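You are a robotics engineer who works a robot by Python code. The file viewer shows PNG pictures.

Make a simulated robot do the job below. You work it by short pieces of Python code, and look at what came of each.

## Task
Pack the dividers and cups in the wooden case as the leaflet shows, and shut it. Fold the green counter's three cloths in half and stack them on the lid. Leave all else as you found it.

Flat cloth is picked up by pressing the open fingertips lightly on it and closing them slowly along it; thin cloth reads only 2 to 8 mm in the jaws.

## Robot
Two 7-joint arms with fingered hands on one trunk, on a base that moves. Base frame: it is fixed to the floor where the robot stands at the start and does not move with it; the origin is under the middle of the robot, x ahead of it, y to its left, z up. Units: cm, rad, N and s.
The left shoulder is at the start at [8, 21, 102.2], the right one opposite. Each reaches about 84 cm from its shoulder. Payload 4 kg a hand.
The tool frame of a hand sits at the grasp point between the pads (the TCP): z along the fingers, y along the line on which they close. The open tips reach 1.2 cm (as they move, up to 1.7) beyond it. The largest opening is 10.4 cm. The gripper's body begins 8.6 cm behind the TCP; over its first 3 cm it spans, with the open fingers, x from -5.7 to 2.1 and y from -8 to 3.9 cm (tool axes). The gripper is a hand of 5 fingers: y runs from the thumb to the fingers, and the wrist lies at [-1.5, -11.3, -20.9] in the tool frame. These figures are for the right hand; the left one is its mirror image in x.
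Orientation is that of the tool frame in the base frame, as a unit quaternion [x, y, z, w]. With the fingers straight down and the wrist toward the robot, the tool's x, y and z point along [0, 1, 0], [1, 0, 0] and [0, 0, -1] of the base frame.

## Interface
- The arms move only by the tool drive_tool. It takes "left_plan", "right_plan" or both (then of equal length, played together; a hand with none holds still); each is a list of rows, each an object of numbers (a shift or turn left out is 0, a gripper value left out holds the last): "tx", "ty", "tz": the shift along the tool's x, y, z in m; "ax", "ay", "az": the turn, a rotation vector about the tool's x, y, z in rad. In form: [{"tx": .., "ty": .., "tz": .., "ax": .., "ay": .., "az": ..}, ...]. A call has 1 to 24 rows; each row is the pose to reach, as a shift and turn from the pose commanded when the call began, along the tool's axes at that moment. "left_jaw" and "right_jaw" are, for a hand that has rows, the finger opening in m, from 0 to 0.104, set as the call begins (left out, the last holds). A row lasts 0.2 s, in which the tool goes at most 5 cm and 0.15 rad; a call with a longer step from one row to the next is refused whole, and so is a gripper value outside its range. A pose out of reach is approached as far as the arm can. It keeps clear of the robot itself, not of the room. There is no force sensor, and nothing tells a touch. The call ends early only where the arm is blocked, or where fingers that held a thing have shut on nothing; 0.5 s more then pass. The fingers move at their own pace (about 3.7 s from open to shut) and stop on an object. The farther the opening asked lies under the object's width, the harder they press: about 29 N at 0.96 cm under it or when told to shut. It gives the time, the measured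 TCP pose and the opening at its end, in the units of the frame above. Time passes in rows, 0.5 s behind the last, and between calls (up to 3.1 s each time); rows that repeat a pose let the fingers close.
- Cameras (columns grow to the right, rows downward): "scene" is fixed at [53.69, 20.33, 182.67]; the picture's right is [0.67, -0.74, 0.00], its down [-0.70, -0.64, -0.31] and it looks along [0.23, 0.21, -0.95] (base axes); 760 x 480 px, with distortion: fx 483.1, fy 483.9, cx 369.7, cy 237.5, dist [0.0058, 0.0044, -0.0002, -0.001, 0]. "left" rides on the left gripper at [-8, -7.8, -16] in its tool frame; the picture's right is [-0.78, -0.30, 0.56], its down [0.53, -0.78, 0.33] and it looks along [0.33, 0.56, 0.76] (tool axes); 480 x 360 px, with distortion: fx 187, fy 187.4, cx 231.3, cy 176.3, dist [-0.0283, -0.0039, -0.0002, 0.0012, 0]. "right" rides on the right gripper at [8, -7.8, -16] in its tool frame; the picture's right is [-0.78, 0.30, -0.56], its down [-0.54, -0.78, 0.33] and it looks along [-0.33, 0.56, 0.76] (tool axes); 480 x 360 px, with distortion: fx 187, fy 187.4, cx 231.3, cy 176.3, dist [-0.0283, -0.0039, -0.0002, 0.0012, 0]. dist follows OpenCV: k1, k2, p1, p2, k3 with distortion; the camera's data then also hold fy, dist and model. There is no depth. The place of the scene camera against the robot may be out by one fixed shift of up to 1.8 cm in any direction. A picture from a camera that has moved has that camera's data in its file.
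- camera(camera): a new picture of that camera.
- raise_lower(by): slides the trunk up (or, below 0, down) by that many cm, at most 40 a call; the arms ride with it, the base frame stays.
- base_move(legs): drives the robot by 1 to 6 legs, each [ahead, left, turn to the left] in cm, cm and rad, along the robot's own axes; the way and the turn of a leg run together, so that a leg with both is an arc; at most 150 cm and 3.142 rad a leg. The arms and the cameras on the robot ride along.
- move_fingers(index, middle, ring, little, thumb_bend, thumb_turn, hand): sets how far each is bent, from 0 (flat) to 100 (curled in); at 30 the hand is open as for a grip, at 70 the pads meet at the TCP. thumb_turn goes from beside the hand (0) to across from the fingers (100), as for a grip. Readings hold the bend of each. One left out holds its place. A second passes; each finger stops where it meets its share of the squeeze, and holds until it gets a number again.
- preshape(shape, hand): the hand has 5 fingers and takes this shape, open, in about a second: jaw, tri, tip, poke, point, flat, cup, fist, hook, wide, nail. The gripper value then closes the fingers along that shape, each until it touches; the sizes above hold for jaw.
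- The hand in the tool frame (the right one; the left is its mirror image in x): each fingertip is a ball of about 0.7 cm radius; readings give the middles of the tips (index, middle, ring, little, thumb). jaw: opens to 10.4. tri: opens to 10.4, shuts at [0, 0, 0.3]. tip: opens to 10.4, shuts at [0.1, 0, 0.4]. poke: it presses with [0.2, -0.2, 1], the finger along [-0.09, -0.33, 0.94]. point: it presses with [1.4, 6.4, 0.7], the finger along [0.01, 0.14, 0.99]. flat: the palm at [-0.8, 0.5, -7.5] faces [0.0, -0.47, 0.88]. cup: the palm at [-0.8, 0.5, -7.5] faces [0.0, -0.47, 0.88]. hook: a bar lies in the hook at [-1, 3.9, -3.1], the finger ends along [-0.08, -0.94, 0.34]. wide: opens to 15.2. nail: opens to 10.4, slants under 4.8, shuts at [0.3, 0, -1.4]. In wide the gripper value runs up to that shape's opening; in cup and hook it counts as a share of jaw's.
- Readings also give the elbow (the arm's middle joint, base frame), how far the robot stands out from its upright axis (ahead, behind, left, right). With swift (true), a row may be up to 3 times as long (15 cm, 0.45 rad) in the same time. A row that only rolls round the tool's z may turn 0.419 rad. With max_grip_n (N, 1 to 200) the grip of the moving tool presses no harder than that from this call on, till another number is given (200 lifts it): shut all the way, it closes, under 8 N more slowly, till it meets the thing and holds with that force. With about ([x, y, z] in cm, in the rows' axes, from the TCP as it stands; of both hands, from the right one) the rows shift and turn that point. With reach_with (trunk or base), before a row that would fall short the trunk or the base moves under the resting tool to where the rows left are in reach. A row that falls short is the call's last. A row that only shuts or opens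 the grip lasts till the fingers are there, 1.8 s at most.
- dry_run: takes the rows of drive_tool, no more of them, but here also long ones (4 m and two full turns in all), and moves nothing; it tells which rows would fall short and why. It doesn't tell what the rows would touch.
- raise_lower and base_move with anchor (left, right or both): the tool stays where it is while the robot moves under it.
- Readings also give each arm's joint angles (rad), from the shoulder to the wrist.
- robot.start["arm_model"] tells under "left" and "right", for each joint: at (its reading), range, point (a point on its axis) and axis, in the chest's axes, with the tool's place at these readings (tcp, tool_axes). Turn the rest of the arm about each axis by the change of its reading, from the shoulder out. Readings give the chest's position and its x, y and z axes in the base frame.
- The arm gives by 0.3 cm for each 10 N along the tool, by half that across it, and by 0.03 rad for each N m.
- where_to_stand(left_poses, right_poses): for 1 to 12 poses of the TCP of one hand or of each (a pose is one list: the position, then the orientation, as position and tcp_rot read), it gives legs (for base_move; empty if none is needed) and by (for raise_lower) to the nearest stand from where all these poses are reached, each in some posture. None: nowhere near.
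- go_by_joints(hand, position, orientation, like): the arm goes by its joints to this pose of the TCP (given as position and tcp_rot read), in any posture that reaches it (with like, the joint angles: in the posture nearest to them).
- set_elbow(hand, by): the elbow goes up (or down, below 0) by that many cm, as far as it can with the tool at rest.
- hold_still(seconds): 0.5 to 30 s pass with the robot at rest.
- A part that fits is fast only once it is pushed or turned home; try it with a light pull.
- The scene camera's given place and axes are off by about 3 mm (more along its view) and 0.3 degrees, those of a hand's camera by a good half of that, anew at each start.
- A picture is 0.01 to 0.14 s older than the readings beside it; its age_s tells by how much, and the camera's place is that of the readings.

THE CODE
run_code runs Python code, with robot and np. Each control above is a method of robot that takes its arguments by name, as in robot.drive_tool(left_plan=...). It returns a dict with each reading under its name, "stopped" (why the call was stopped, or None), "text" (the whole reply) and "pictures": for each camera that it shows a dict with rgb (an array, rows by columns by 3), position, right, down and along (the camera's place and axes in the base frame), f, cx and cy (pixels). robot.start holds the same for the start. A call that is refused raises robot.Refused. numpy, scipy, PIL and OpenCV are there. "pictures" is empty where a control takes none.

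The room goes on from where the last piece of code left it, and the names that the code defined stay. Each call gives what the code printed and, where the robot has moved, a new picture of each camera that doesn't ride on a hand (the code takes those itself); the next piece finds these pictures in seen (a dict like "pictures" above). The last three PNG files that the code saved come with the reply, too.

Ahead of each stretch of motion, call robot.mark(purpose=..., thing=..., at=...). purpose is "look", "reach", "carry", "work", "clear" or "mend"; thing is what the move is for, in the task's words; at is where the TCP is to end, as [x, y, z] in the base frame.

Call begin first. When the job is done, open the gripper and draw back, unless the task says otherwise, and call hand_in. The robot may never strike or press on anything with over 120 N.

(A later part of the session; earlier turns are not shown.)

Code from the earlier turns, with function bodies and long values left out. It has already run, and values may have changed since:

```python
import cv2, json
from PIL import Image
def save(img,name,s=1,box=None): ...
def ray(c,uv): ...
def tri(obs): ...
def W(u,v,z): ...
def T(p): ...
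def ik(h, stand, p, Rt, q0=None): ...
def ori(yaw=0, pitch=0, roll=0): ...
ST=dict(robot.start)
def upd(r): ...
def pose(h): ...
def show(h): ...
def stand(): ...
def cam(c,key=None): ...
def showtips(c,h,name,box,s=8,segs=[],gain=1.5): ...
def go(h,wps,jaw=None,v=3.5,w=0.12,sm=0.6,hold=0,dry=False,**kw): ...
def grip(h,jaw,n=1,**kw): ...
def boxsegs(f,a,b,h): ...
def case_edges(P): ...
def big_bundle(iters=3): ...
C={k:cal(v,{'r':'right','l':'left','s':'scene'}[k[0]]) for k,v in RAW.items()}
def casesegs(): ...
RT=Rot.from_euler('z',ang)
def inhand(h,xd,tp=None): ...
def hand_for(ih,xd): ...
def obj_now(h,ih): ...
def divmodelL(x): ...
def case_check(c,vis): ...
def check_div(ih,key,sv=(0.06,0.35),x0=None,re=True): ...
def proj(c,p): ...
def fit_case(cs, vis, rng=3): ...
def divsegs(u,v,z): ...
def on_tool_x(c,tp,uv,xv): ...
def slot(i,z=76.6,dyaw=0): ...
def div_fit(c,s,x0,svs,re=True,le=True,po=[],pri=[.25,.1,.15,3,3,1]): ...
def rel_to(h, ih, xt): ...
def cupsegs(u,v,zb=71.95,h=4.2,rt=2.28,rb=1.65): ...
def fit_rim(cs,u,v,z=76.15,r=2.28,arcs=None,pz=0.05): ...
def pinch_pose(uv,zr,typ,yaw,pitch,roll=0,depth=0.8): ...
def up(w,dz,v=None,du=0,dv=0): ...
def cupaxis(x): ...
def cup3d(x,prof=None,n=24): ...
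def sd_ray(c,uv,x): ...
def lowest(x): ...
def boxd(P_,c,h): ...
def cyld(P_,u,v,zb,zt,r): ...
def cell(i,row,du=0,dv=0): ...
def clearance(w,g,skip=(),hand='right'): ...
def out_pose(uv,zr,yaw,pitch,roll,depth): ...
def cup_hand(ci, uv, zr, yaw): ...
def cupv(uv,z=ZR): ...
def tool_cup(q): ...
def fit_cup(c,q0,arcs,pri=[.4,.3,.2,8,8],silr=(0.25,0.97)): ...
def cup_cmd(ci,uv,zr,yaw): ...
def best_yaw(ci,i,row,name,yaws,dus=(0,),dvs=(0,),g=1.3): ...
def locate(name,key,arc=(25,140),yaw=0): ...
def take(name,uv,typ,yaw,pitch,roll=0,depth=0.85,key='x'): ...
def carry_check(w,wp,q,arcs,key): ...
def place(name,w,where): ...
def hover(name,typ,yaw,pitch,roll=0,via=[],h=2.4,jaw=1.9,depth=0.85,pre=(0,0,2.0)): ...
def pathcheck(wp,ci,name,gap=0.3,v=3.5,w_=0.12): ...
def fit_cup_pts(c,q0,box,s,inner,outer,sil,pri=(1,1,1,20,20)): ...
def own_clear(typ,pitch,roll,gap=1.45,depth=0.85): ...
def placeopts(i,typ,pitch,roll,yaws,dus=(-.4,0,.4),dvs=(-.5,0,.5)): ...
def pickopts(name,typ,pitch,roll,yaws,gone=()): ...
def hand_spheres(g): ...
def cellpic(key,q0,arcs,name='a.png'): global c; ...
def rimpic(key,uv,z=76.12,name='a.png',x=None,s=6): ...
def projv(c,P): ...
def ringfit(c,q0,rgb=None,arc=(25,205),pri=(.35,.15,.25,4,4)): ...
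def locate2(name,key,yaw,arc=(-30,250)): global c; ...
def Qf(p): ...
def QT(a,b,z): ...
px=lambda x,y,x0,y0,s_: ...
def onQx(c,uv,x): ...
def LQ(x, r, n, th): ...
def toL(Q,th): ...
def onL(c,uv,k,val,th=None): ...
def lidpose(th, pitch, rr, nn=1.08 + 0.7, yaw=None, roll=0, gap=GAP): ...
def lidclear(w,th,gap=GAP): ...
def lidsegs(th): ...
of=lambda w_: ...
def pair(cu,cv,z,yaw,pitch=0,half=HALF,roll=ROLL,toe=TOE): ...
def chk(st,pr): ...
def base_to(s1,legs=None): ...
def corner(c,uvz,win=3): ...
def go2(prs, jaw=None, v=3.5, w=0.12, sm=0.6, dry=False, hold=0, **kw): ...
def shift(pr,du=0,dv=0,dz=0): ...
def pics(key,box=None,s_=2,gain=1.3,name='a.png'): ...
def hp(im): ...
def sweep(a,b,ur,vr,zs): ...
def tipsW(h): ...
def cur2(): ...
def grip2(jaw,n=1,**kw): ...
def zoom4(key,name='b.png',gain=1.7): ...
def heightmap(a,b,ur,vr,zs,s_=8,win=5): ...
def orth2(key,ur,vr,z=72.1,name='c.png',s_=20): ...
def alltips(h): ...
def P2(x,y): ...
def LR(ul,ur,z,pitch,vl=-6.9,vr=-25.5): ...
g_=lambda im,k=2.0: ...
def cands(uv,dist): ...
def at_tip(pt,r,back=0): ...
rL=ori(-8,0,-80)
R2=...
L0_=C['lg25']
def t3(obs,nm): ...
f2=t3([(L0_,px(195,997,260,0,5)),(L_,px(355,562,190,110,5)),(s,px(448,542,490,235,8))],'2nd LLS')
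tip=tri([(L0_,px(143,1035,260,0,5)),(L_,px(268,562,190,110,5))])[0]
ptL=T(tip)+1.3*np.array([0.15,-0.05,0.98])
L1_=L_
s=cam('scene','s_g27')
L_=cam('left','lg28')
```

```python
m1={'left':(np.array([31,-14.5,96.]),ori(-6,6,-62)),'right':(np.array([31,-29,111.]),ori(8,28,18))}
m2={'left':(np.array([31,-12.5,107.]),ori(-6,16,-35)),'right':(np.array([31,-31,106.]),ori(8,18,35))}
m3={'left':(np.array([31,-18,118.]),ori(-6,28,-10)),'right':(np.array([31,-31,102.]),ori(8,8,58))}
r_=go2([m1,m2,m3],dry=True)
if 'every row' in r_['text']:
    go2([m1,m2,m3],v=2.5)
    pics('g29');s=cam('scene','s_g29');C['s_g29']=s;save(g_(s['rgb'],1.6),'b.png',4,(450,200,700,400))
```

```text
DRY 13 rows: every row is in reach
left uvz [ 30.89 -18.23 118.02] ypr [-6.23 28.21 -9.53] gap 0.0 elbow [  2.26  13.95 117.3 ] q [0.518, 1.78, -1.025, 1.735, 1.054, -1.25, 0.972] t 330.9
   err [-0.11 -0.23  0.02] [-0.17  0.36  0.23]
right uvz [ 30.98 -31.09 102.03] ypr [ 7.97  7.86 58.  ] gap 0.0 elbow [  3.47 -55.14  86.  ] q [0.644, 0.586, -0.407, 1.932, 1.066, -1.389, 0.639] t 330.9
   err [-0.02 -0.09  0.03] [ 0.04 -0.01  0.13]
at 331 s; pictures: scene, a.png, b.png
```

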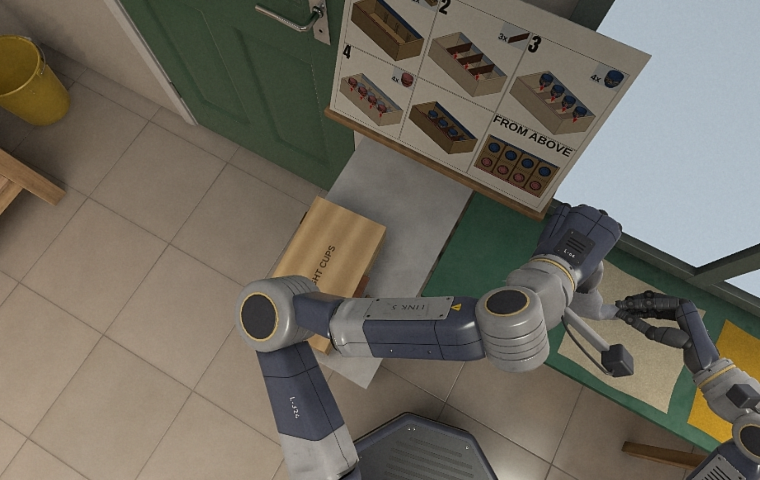

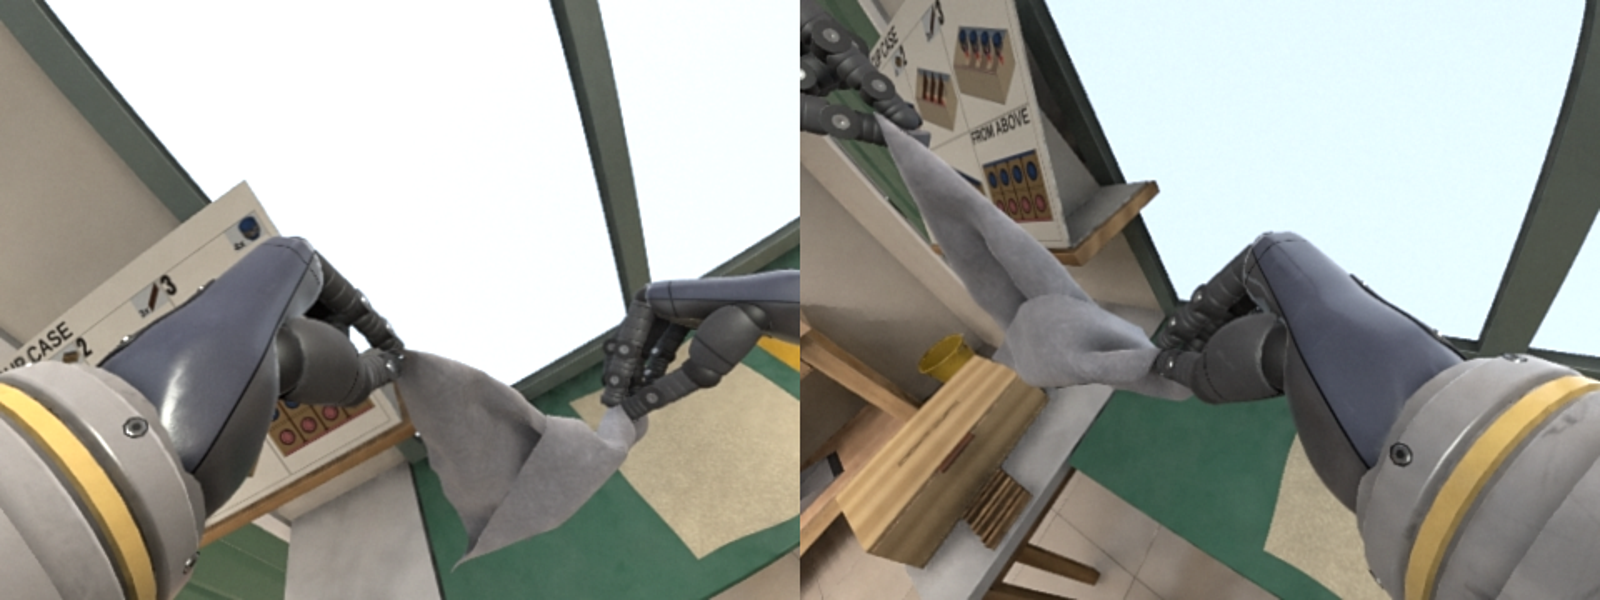

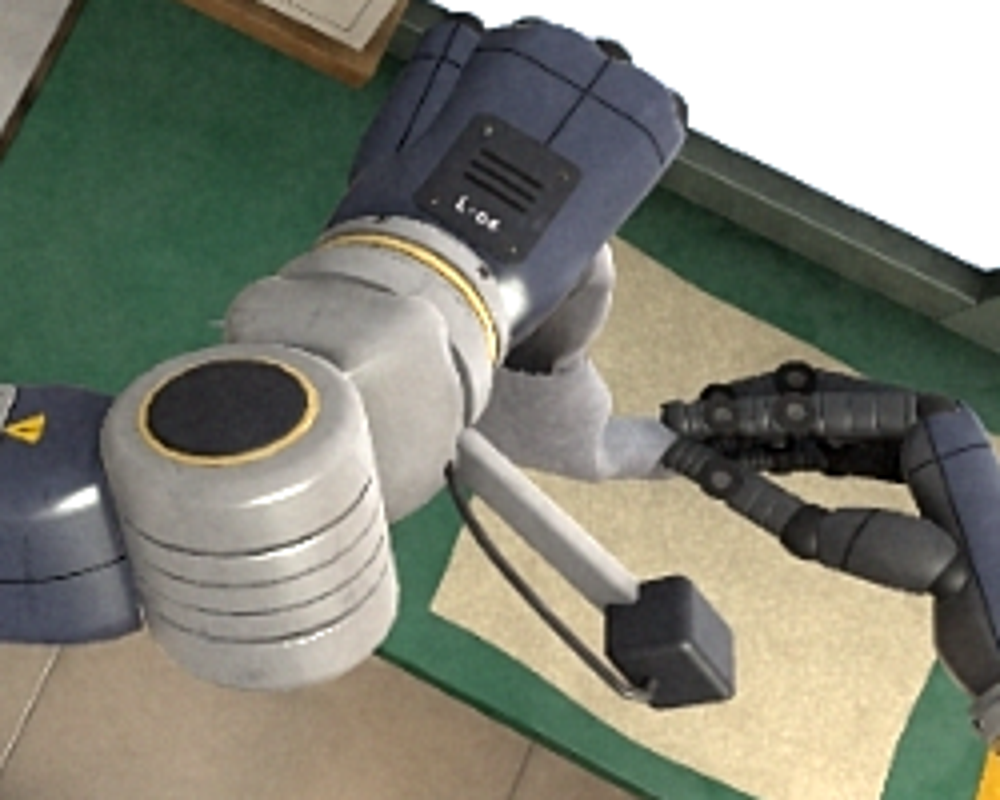

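```python
w=m3['right']
go('right',[up(w,0.1,0.03),((30.5,-33.5,101),ori(8,8,62),1.0),((29,-33,95),ori(8,6,72),1.6)],jaw=5.5)
r=upd(robot.hold_still(seconds=1.0))
pics('g30');s=cam('scene','s_g30');C['s_g30']=s;save(g_(s['rgb'],1.6),'b.png',4,(450,200,700,400))
L_=C['lg30'];R2=C['rg30']
Image.fromarray(np.hstack([cv2.resize(g_(L_['rgb'],1.7)[190:360,190:360],None,fx=4.5,fy=4.5,interpolation=cv2.INTER_CUBIC),cv2.resize(g_(R2['rgb'],1.7)[0:255,0:200],None,fx=3,fy=3,interpolation=cv2.INTER_CUBIC)])).save('c.png')
```

```text
right uvz [ 29.02 -33.1   95.07] ypr [ 8.11  6.02 71.78] gap 5.38 elbow [ -4.93 -51.58  82.6 ] q [0.721, 0.264, -0.332, 1.836, 1.299, -1.321, 0.318] t 335.1
   err [ 0.02 -0.1   0.07] [ 0.1  -0.21 -0.05]
at 337 s; pictures: scene, a.png, b.png, c.png
```

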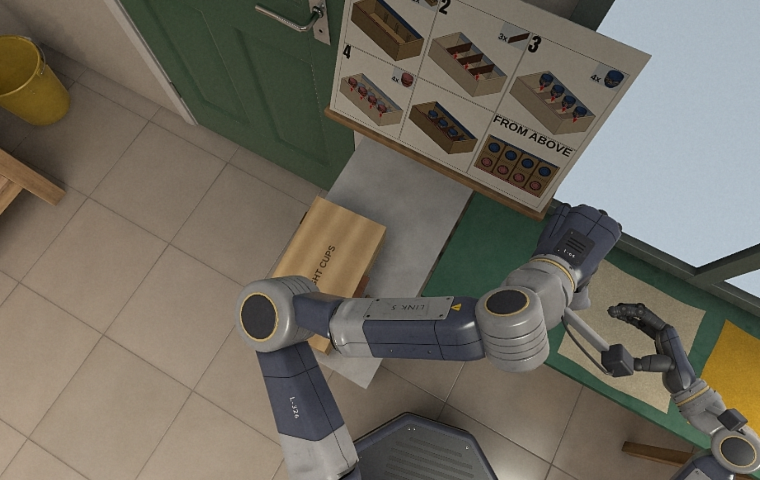

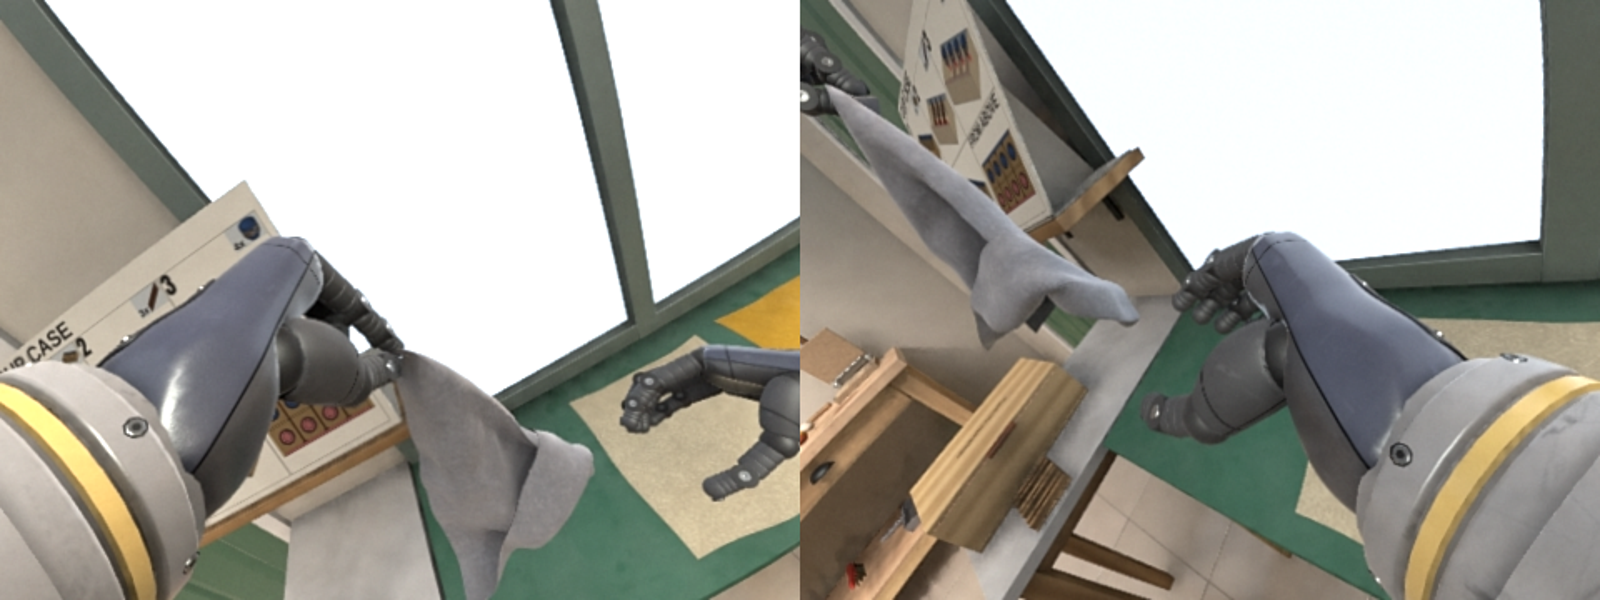

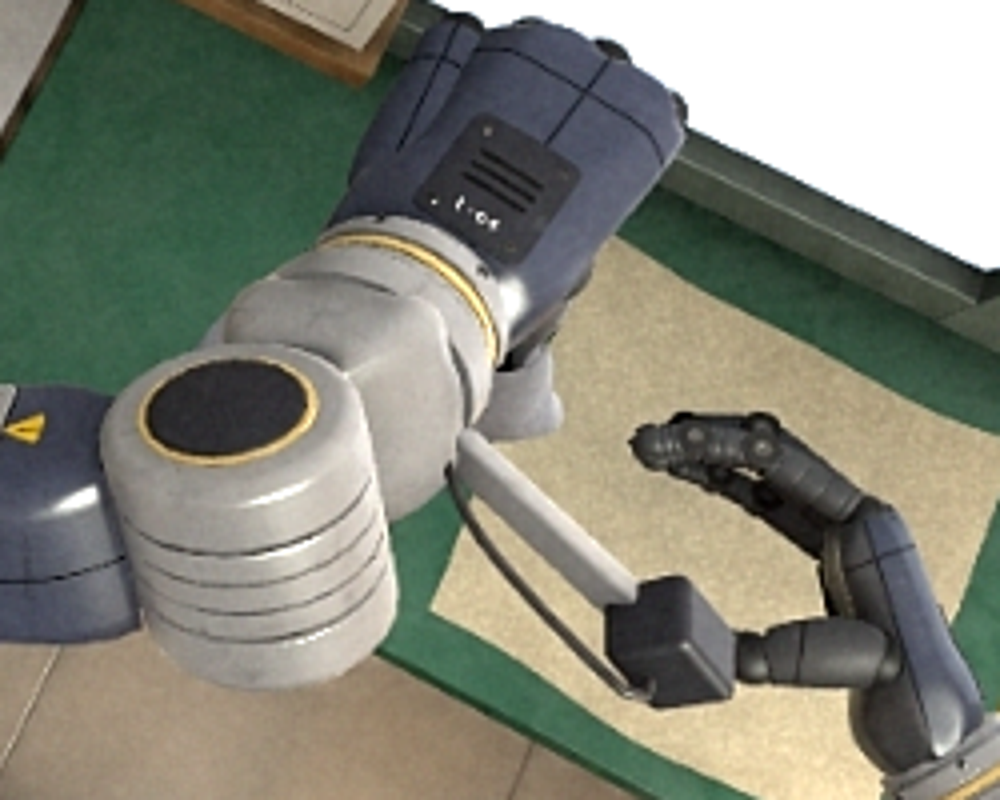

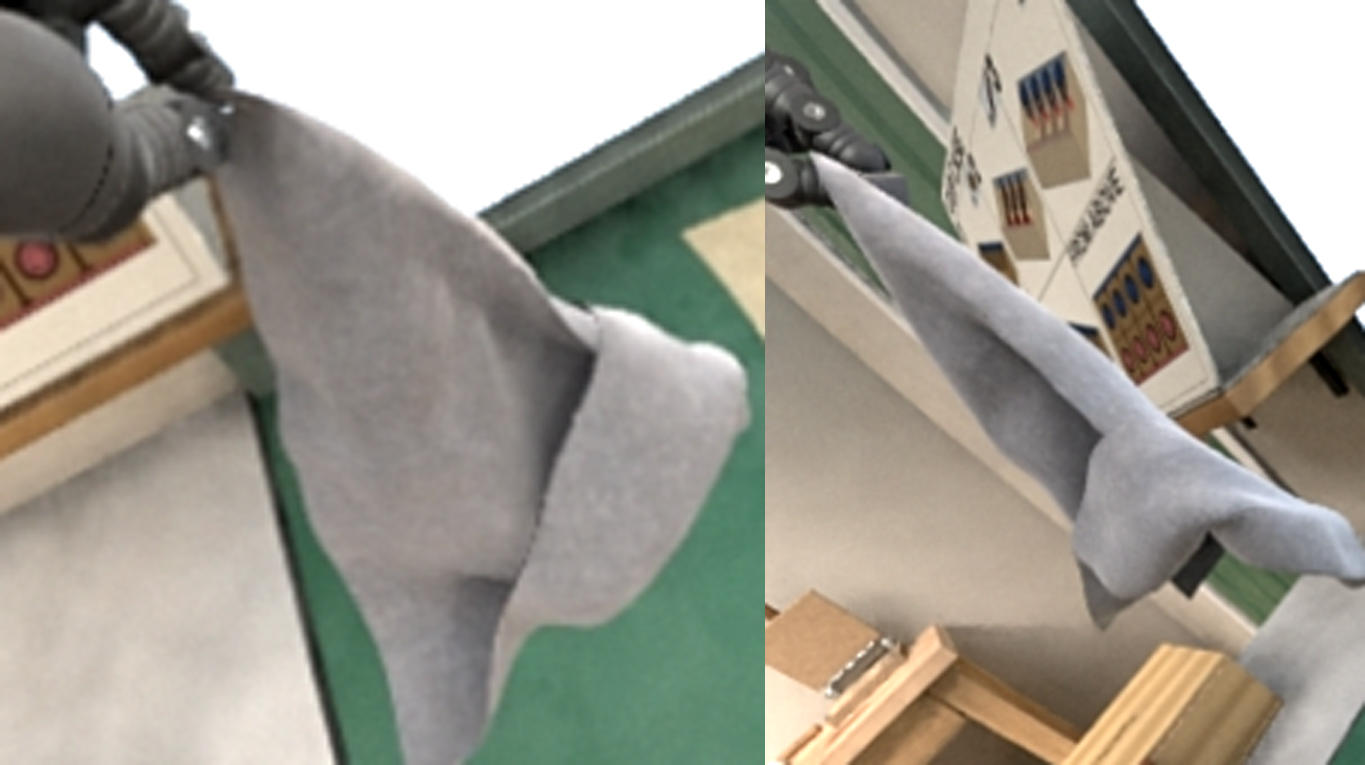

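```python
Image.fromarray(cv2.resize(g_(R2['rgb'],1.6)[110:230,80:220],None,fx=8,fy=8,interpolation=cv2.INTER_CUBIC)).save('a.png')
pl=pose('left')[0]
def epi(cA,uvA,cB,ds):
    d=ray(cA,np.array(uvA,float));return [(T(cA['position']+d*t).round(1).tolist(),round(float(np.linalg.norm(cA['position']+d*t-pl)),1),proj(cB,cA['position']+d*t).round(0).tolist()) for t in ds]
for nm,uv in [('low',(202,190)),('c1',(112,209)),('c2',(142,199))]:
    print(nm)
    for x in epi(R2,uv,L_,range(22,44,3)):print('   ',x)
im=cv2.resize(g_(L_['rgb'],1.6)[190:360,200:370],None,fx=5,fy=5,interpolation=cv2.INTER_CUBIC)
for uv,col in [((202,190),(255,0,0)),((112,209),(0,255,0)),((142,199),(0,0,255))]:
    for x in epi(R2,uv,L_,range(22,44,1)):
        if not np.isnan(x[2]).any():cv2.circle(im,(int((x[2][0]-200)*5),int((x[2][1]-190)*5)),3,col,-1)
Image.fromarray(im).save('b.png')
```

```text
low
    ([30.2, -29.4, 96.6], 24.2, [371.0, 269.0])
    ([31.4, -27.0, 95.3], 24.4, [353.0, 274.0])
    ([32.5, -24.6, 93.9], 25.1, [337.0, 279.0])
    ([33.7, -22.2, 92.5], 26.0, [322.0, 283.0])
    ([34.9, -19.8, 91.1], 27.3, [309.0, 287.0])
    ([36.0, -17.4, 89.8], 28.8, [298.0, 290.0])
    ([37.2, -15.0, 88.4], 30.5, [287.0, 293.0])
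    ([38.4, -12.6, 87.0], 32.4, [278.0, 295.0])
c1
    ([23.4, -25.7, 101.6], 19.6, [382.0, 316.0])
    ([23.6, -22.8, 100.9], 19.2, [357.0, 329.0])
    ([23.8, -19.8, 100.2], 19.2, [334.0, 340.0])
    ([24.1, -16.9, 99.5], 19.8, [312.0, 350.0])
    ([24.3, -14.0, 98.8], 20.8, [292.0, 359.0])
    ([24.5, -11.1, 98.1], 22.1, [273.0, 367.0])
    ([24.7, -8.2, 97.4], 23.7, [256.0, 374.0])
    ([25.0, -5.3, 96.7], 25.6, [240.0, 381.0])
c2
    ([25.8, -26.4, 100.2], 20.2, [373.0, 297.0])
    ([26.4, -23.6, 99.4], 20.0, [350.0, 306.0])
    ([26.9, -20.7, 98.5], 20.1, [329.0, 314.0])
    ([27.5, -17.9, 97.6], 20.7, [310.0, 321.0])
    ([28.0, -15.1, 96.7], 21.8, [293.0, 328.0])
    ([28.6, -12.3, 95.8], 23.1, [277.0, 333.0])
    ([29.2, -9.5, 94.9], 24.8, [262.0, 339.0])
    ([29.7, -6.7, 94.1], 26.6, [249.0, 343.0])
at 337 s; pictures: a.png, b.png
```

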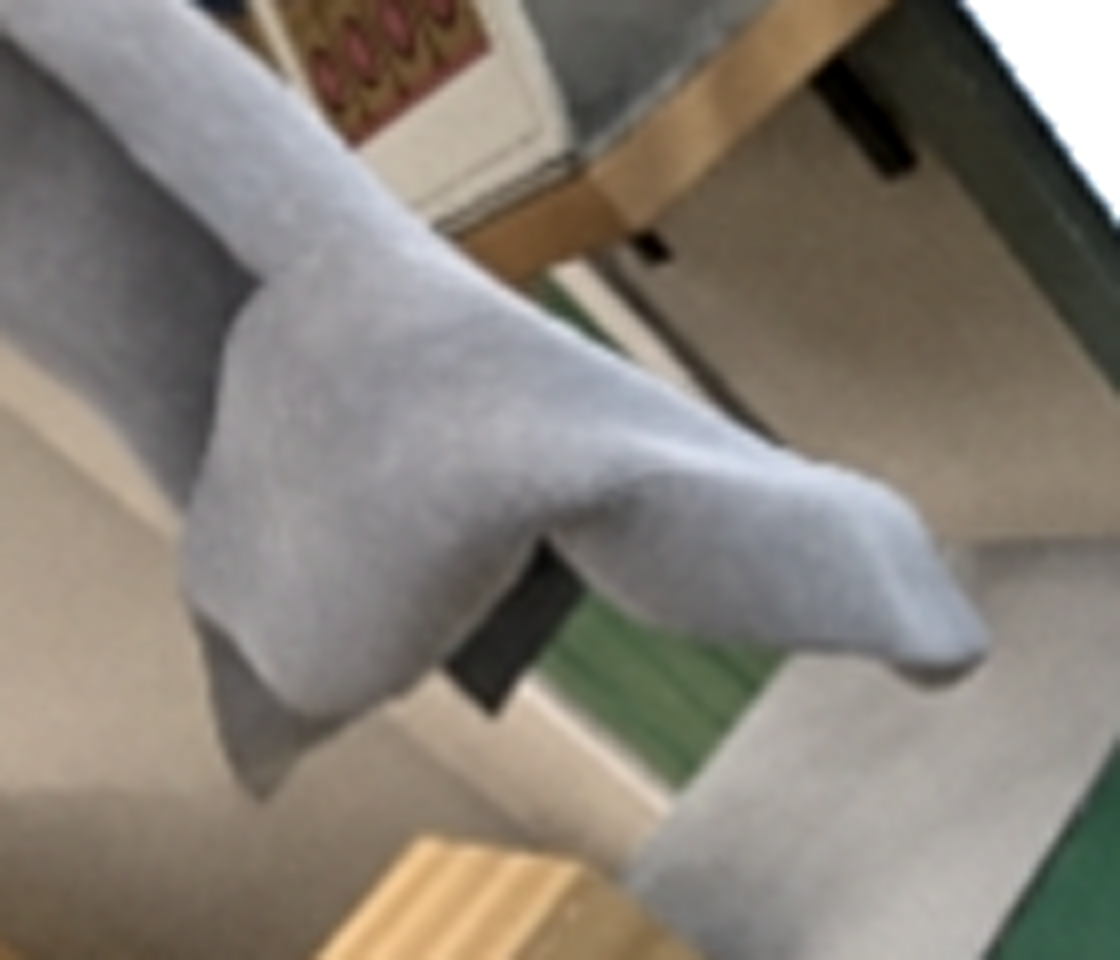

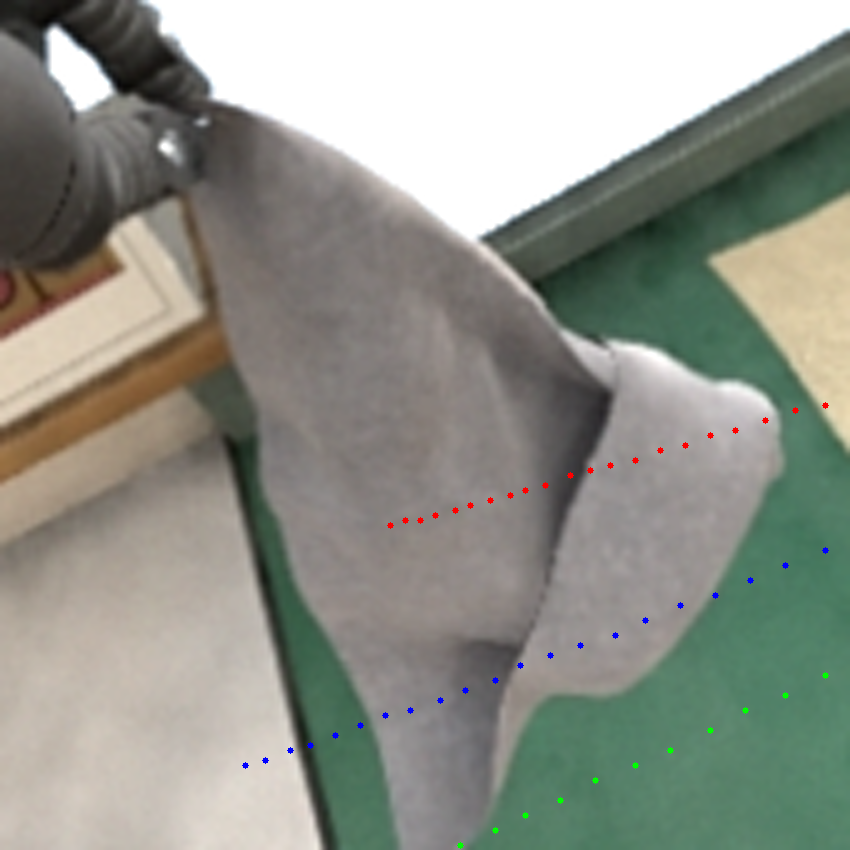

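```python
t={'left':(np.array([37,-27,118.]),ori(28,30,-10)),'right':(np.array([24,-36,95.]),ori(-12,4,72))}
r_=go2([t],dry=True)
if 'every row' in r_['text']:
    go2([t],v=1.6,w=0.09)
    r=upd(robot.hold_still(seconds=0.8))
    pics('g31');L_=C['lg31'];R2=C['rg31']
    Image.fromarray(cv2.resize(g_(R2['rgb'],1.6)[40:260,40:260],None,fx=5,fy=5,interpolation=cv2.INTER_CUBIC)).save('b.png')
```

```text
DRY 7 rows: every row is in reach
left uvz [ 36.87 -27.29 118.03] ypr [27.52 30.52 -9.69] gap 0.0 elbow [  9.58  -3.95 122.  ] q [-0.171, 1.915, -1.379, 1.236, 0.632, -1.702, 1.473] t 339.2
   err [-0.13 -0.29  0.03] [-0.44  0.07  0.5 ]
right uvz [ 23.99 -36.1   95.05] ypr [-11.69   4.    71.75] gap 5.38 elbow [-15.3  -45.08  82.8 ] q [0.794, -0.145, -0.264, 2.231, 1.052, -1.227, 0.41] t 339.2
   err [-0.01 -0.1   0.05] [ 0.3  -0.23 -0.1 ]
at 341 s; pictures: scene, a.png, b.png
```

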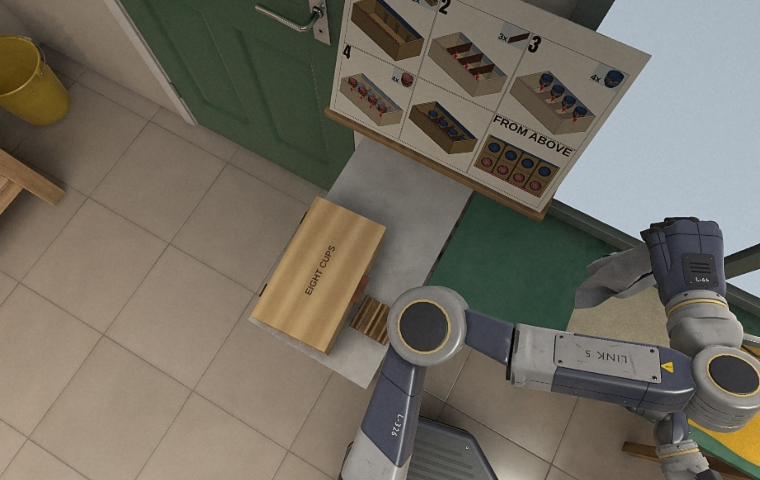

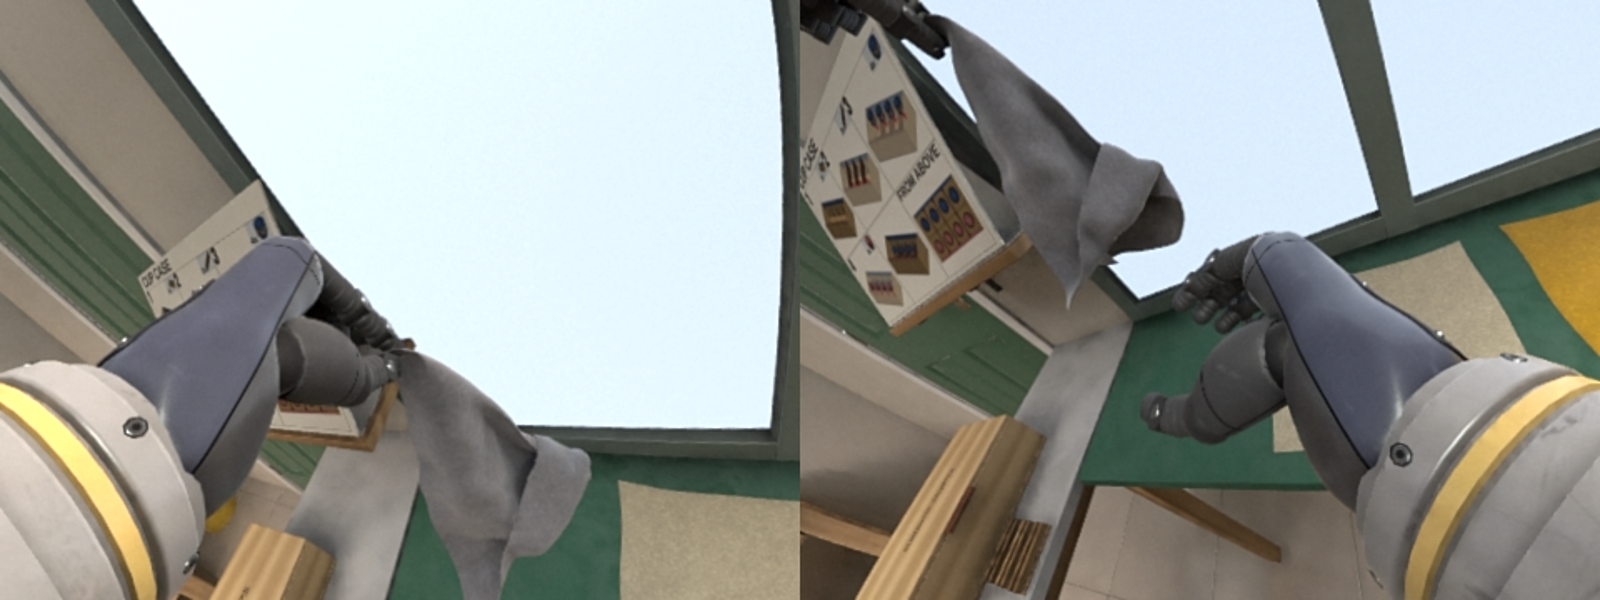

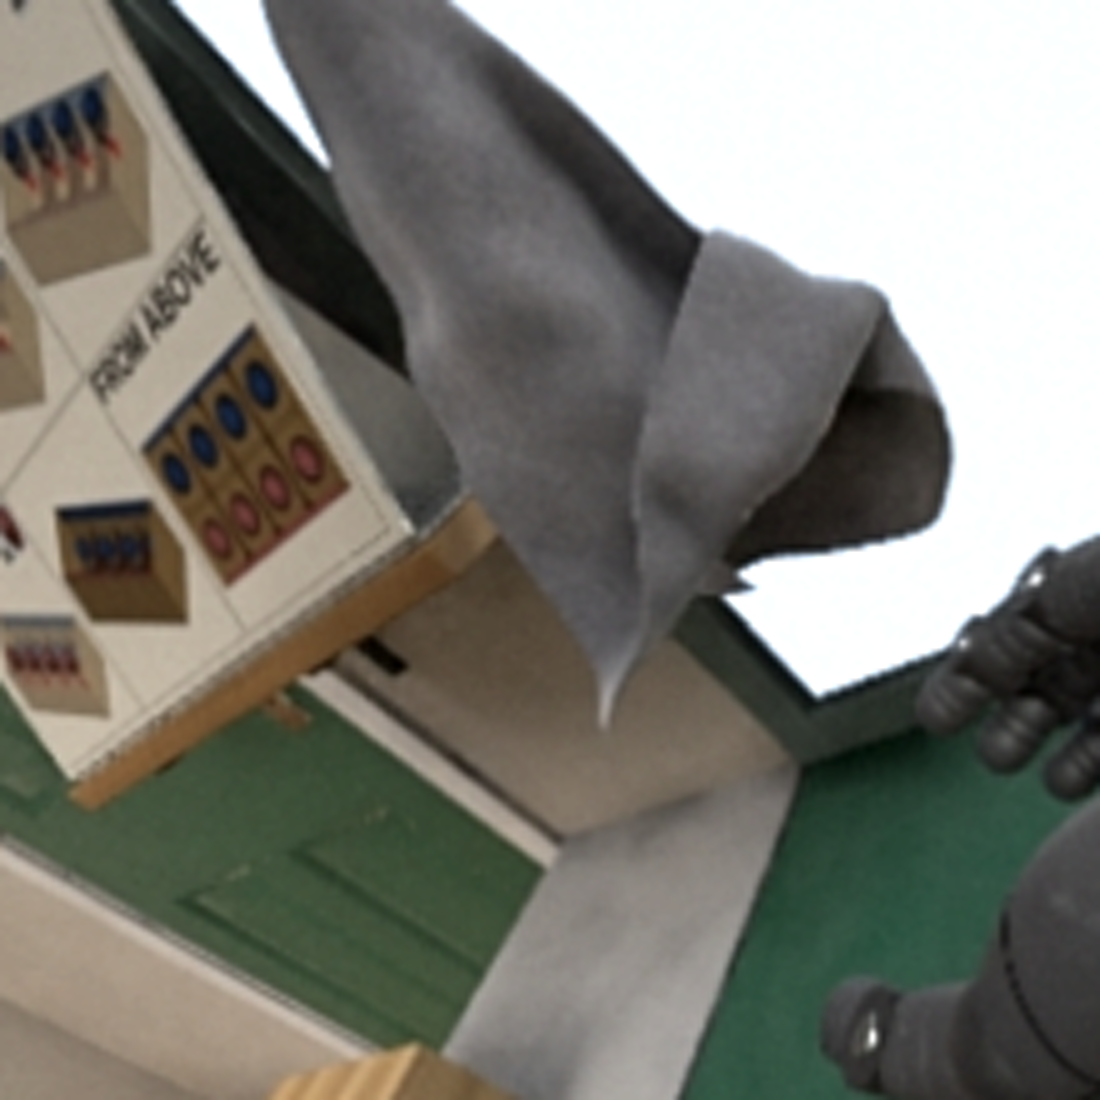

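```python
s=cam('scene','s_g31');C['s_g31']=s
save(g_(s['rgb']),'a.png',10,(565,235,665,320))
pl=pose('left')[0]
for x in epi(R2,px(605,730,40,40,5),s,np.arange(20,32,1.5)):print(x,((np.array(x[2])-[565,235])*10).tolist())
print(T(R2['position']))
```

```text
([24.1, -31.6, 100.5], 22.1, [605.0, 347.0]) [400.0, 1120.0]
([25.0, -30.5, 100.0], 21.8, [599.0, 339.0]) [340.0, 1040.0]
([25.8, -29.4, 99.5], 21.6, [593.0, 331.0]) [280.0, 960.0]
([26.7, -28.2, 99.1], 21.6, [588.0, 324.0]) [230.0, 890.0]
([27.5, -27.1, 98.6], 21.6, [582.0, 317.0]) [170.0, 820.0]
([28.4, -26.0, 98.1], 21.7, [576.0, 310.0]) [110.0, 750.0]
([29.2, -24.8, 97.6], 22.0, [571.0, 303.0]) [60.0, 680.0]
([30.1, -23.7, 97.1], 22.3, [566.0, 296.0]) [10.0, 610.0]
[ 12.76 -46.79 107.  ]
at 343 s; pictures: a.png
```

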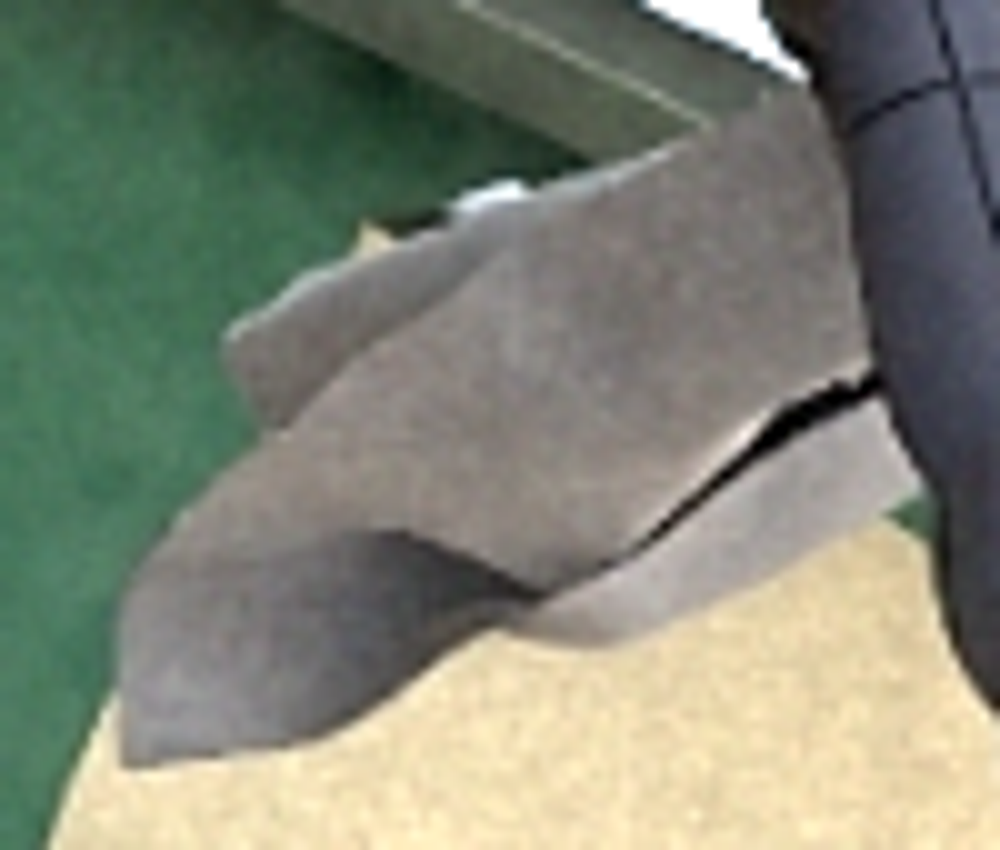

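```python
c1,e=tri([(R2,px(605,733,40,40,5)),(s,px(123,770,565,235,10))]);print(T(c1),e)
nrm=np.cross(ray(R2,px(605,733,40,40,5)),ray(R2,px(607,690,40,40,5)));nrm/=np.linalg.norm(nrm)
def onpl(c,uv,p0,n): d=ray(c,uv);return c['position']+d*((p0-c['position'])@n)/(d@n)
eA=onpl(s,px(121,670,565,235,10),c1,nrm)-c1;eB=onpl(s,px(230,758,565,235,10),c1,nrm)-c1
tv=lambda d:RT.inv().apply(d)
print('normal',tv(nrm),'A',tv(eA),'B',tv(eB),np.degrees(np.arccos(eA@eB/np.linalg.norm(eA)/np.linalg.norm(eB))))
bis=eA/np.linalg.norm(eA)+eB/np.linalg.norm(eB);bis/=np.linalg.norm(bis);print('bisector',tv(bis))
st=tuple(stand())
for yaw,pitch,roll in [(0,45,0),(-20,45,30),(-30,40,50),(-40,30,60),(-20,55,20),(-40,45,40)]:
    r=ori(yaw,pitch,roll);y=r.apply([0,1,0]);z=r.apply([0,0,1])
    w=at_tip(T(c1+1.3*bis),r);e=ik('right',st,W(*w[0]),r,np.array(ST['right_joint angles']))
    print((yaw,pitch,roll),'y.n',round(abs(y@nrm),2),'z.bis',round(z@bis,2),'x.bis',round(r.apply([1,0,0])@bis,2),round(e[0],2),round(e[3],2),e[1].round(1),'wrist',T(W(*w[0])+r.apply([-1.5,-11.3,-20.9])).round(0),'cam',T(W(*w[0])+r.apply([8.6,-8.6,-17])).round(0))
```

```text
[ 28.11 -26.17  98.12] [array([-0. ,  0.2]), array([ 0.1, -0.1])]
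normal [ 0.38 -0.59 -0.71] A [1.52 0.74 0.2 ] B [ 0.61 -1.13  1.26] 83.66618975743395
bisector [ 0.83 -0.13  0.55]
(0, 45, 0) y.n 0.24 z.bis 0.2 x.bis -0.13 0.0 0.48 [-0.6  0.3 -0.1  2.1 -1.  -1.3  0.6] wrist [  6. -28. 106.] cam [ 11. -18. 105.]
(-20, 45, 30) y.n 0.11 z.bis 0.25 x.bis 0.04 0.0 0.43 [ 1.3 -0.6 -1.7  2.1 -1.  -0.6  0.6] wrist [  6. -31. 103.] cam [ 10. -21. 106.]
(-30, 40, 50) y.n 0.02 z.bis 0.28 x.bis 0.13 0.0 0.4 [ 1.2 -0.4 -1.5  2.2 -0.8 -0.6  1. ] wrist [  6. -33. 101.] cam [ 10. -24. 107.]
(-40, 30, 60) y.n 0.22 z.bis 0.31 x.bis 0.31 0.0 0.42 [ 1.2 -0.4 -1.6  2.1 -1.  -0.6  1.3] wrist [  6. -32. 101.] cam [ 10. -25. 109.]
(-20, 55, 20) y.n 0.27 z.bis 0.39 x.bis 0.03 0.0 0.55 [ 1.2 -0.5 -1.7  2.  -1.5 -0.6  1. ] wrist [  5. -27. 101.] cam [ 11. -17. 103.]
(-40, 45, 40) y.n 0.03 z.bis 0.37 x.bis 0.25 0.0 0.57 [ 1.3 -0.6 -1.8  2.  -1.6 -0.7  1.3] wrist [  5. -26. 102.] cam [ 11. -17. 106.]
at 343 s; pictures: none, as the robot has not moved
```

```python
import inspect
show('left'); show('right')
pics('n0')
c=cam('scene','sn0')
save(c['rgb'],'b.png',2)
```

```text
left uvz [ 36.87 -27.29 118.03] ypr [27.52 30.52 -9.69] gap 0.0 elbow [  9.58  -3.95 122.  ] q [-0.169, 1.915, -1.377, 1.236, 0.632, -1.702, 1.473] t 340.3
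right uvz [ 23.99 -36.1   95.04] ypr [-11.71   3.89  71.86] gap 5.38 elbow [-15.3  -45.08  82.8 ] q [0.794, -0.145, -0.264, 2.231, 1.052, -1.227, 0.41] t 340.3
at 343 s; pictures: a.png, b.png
```

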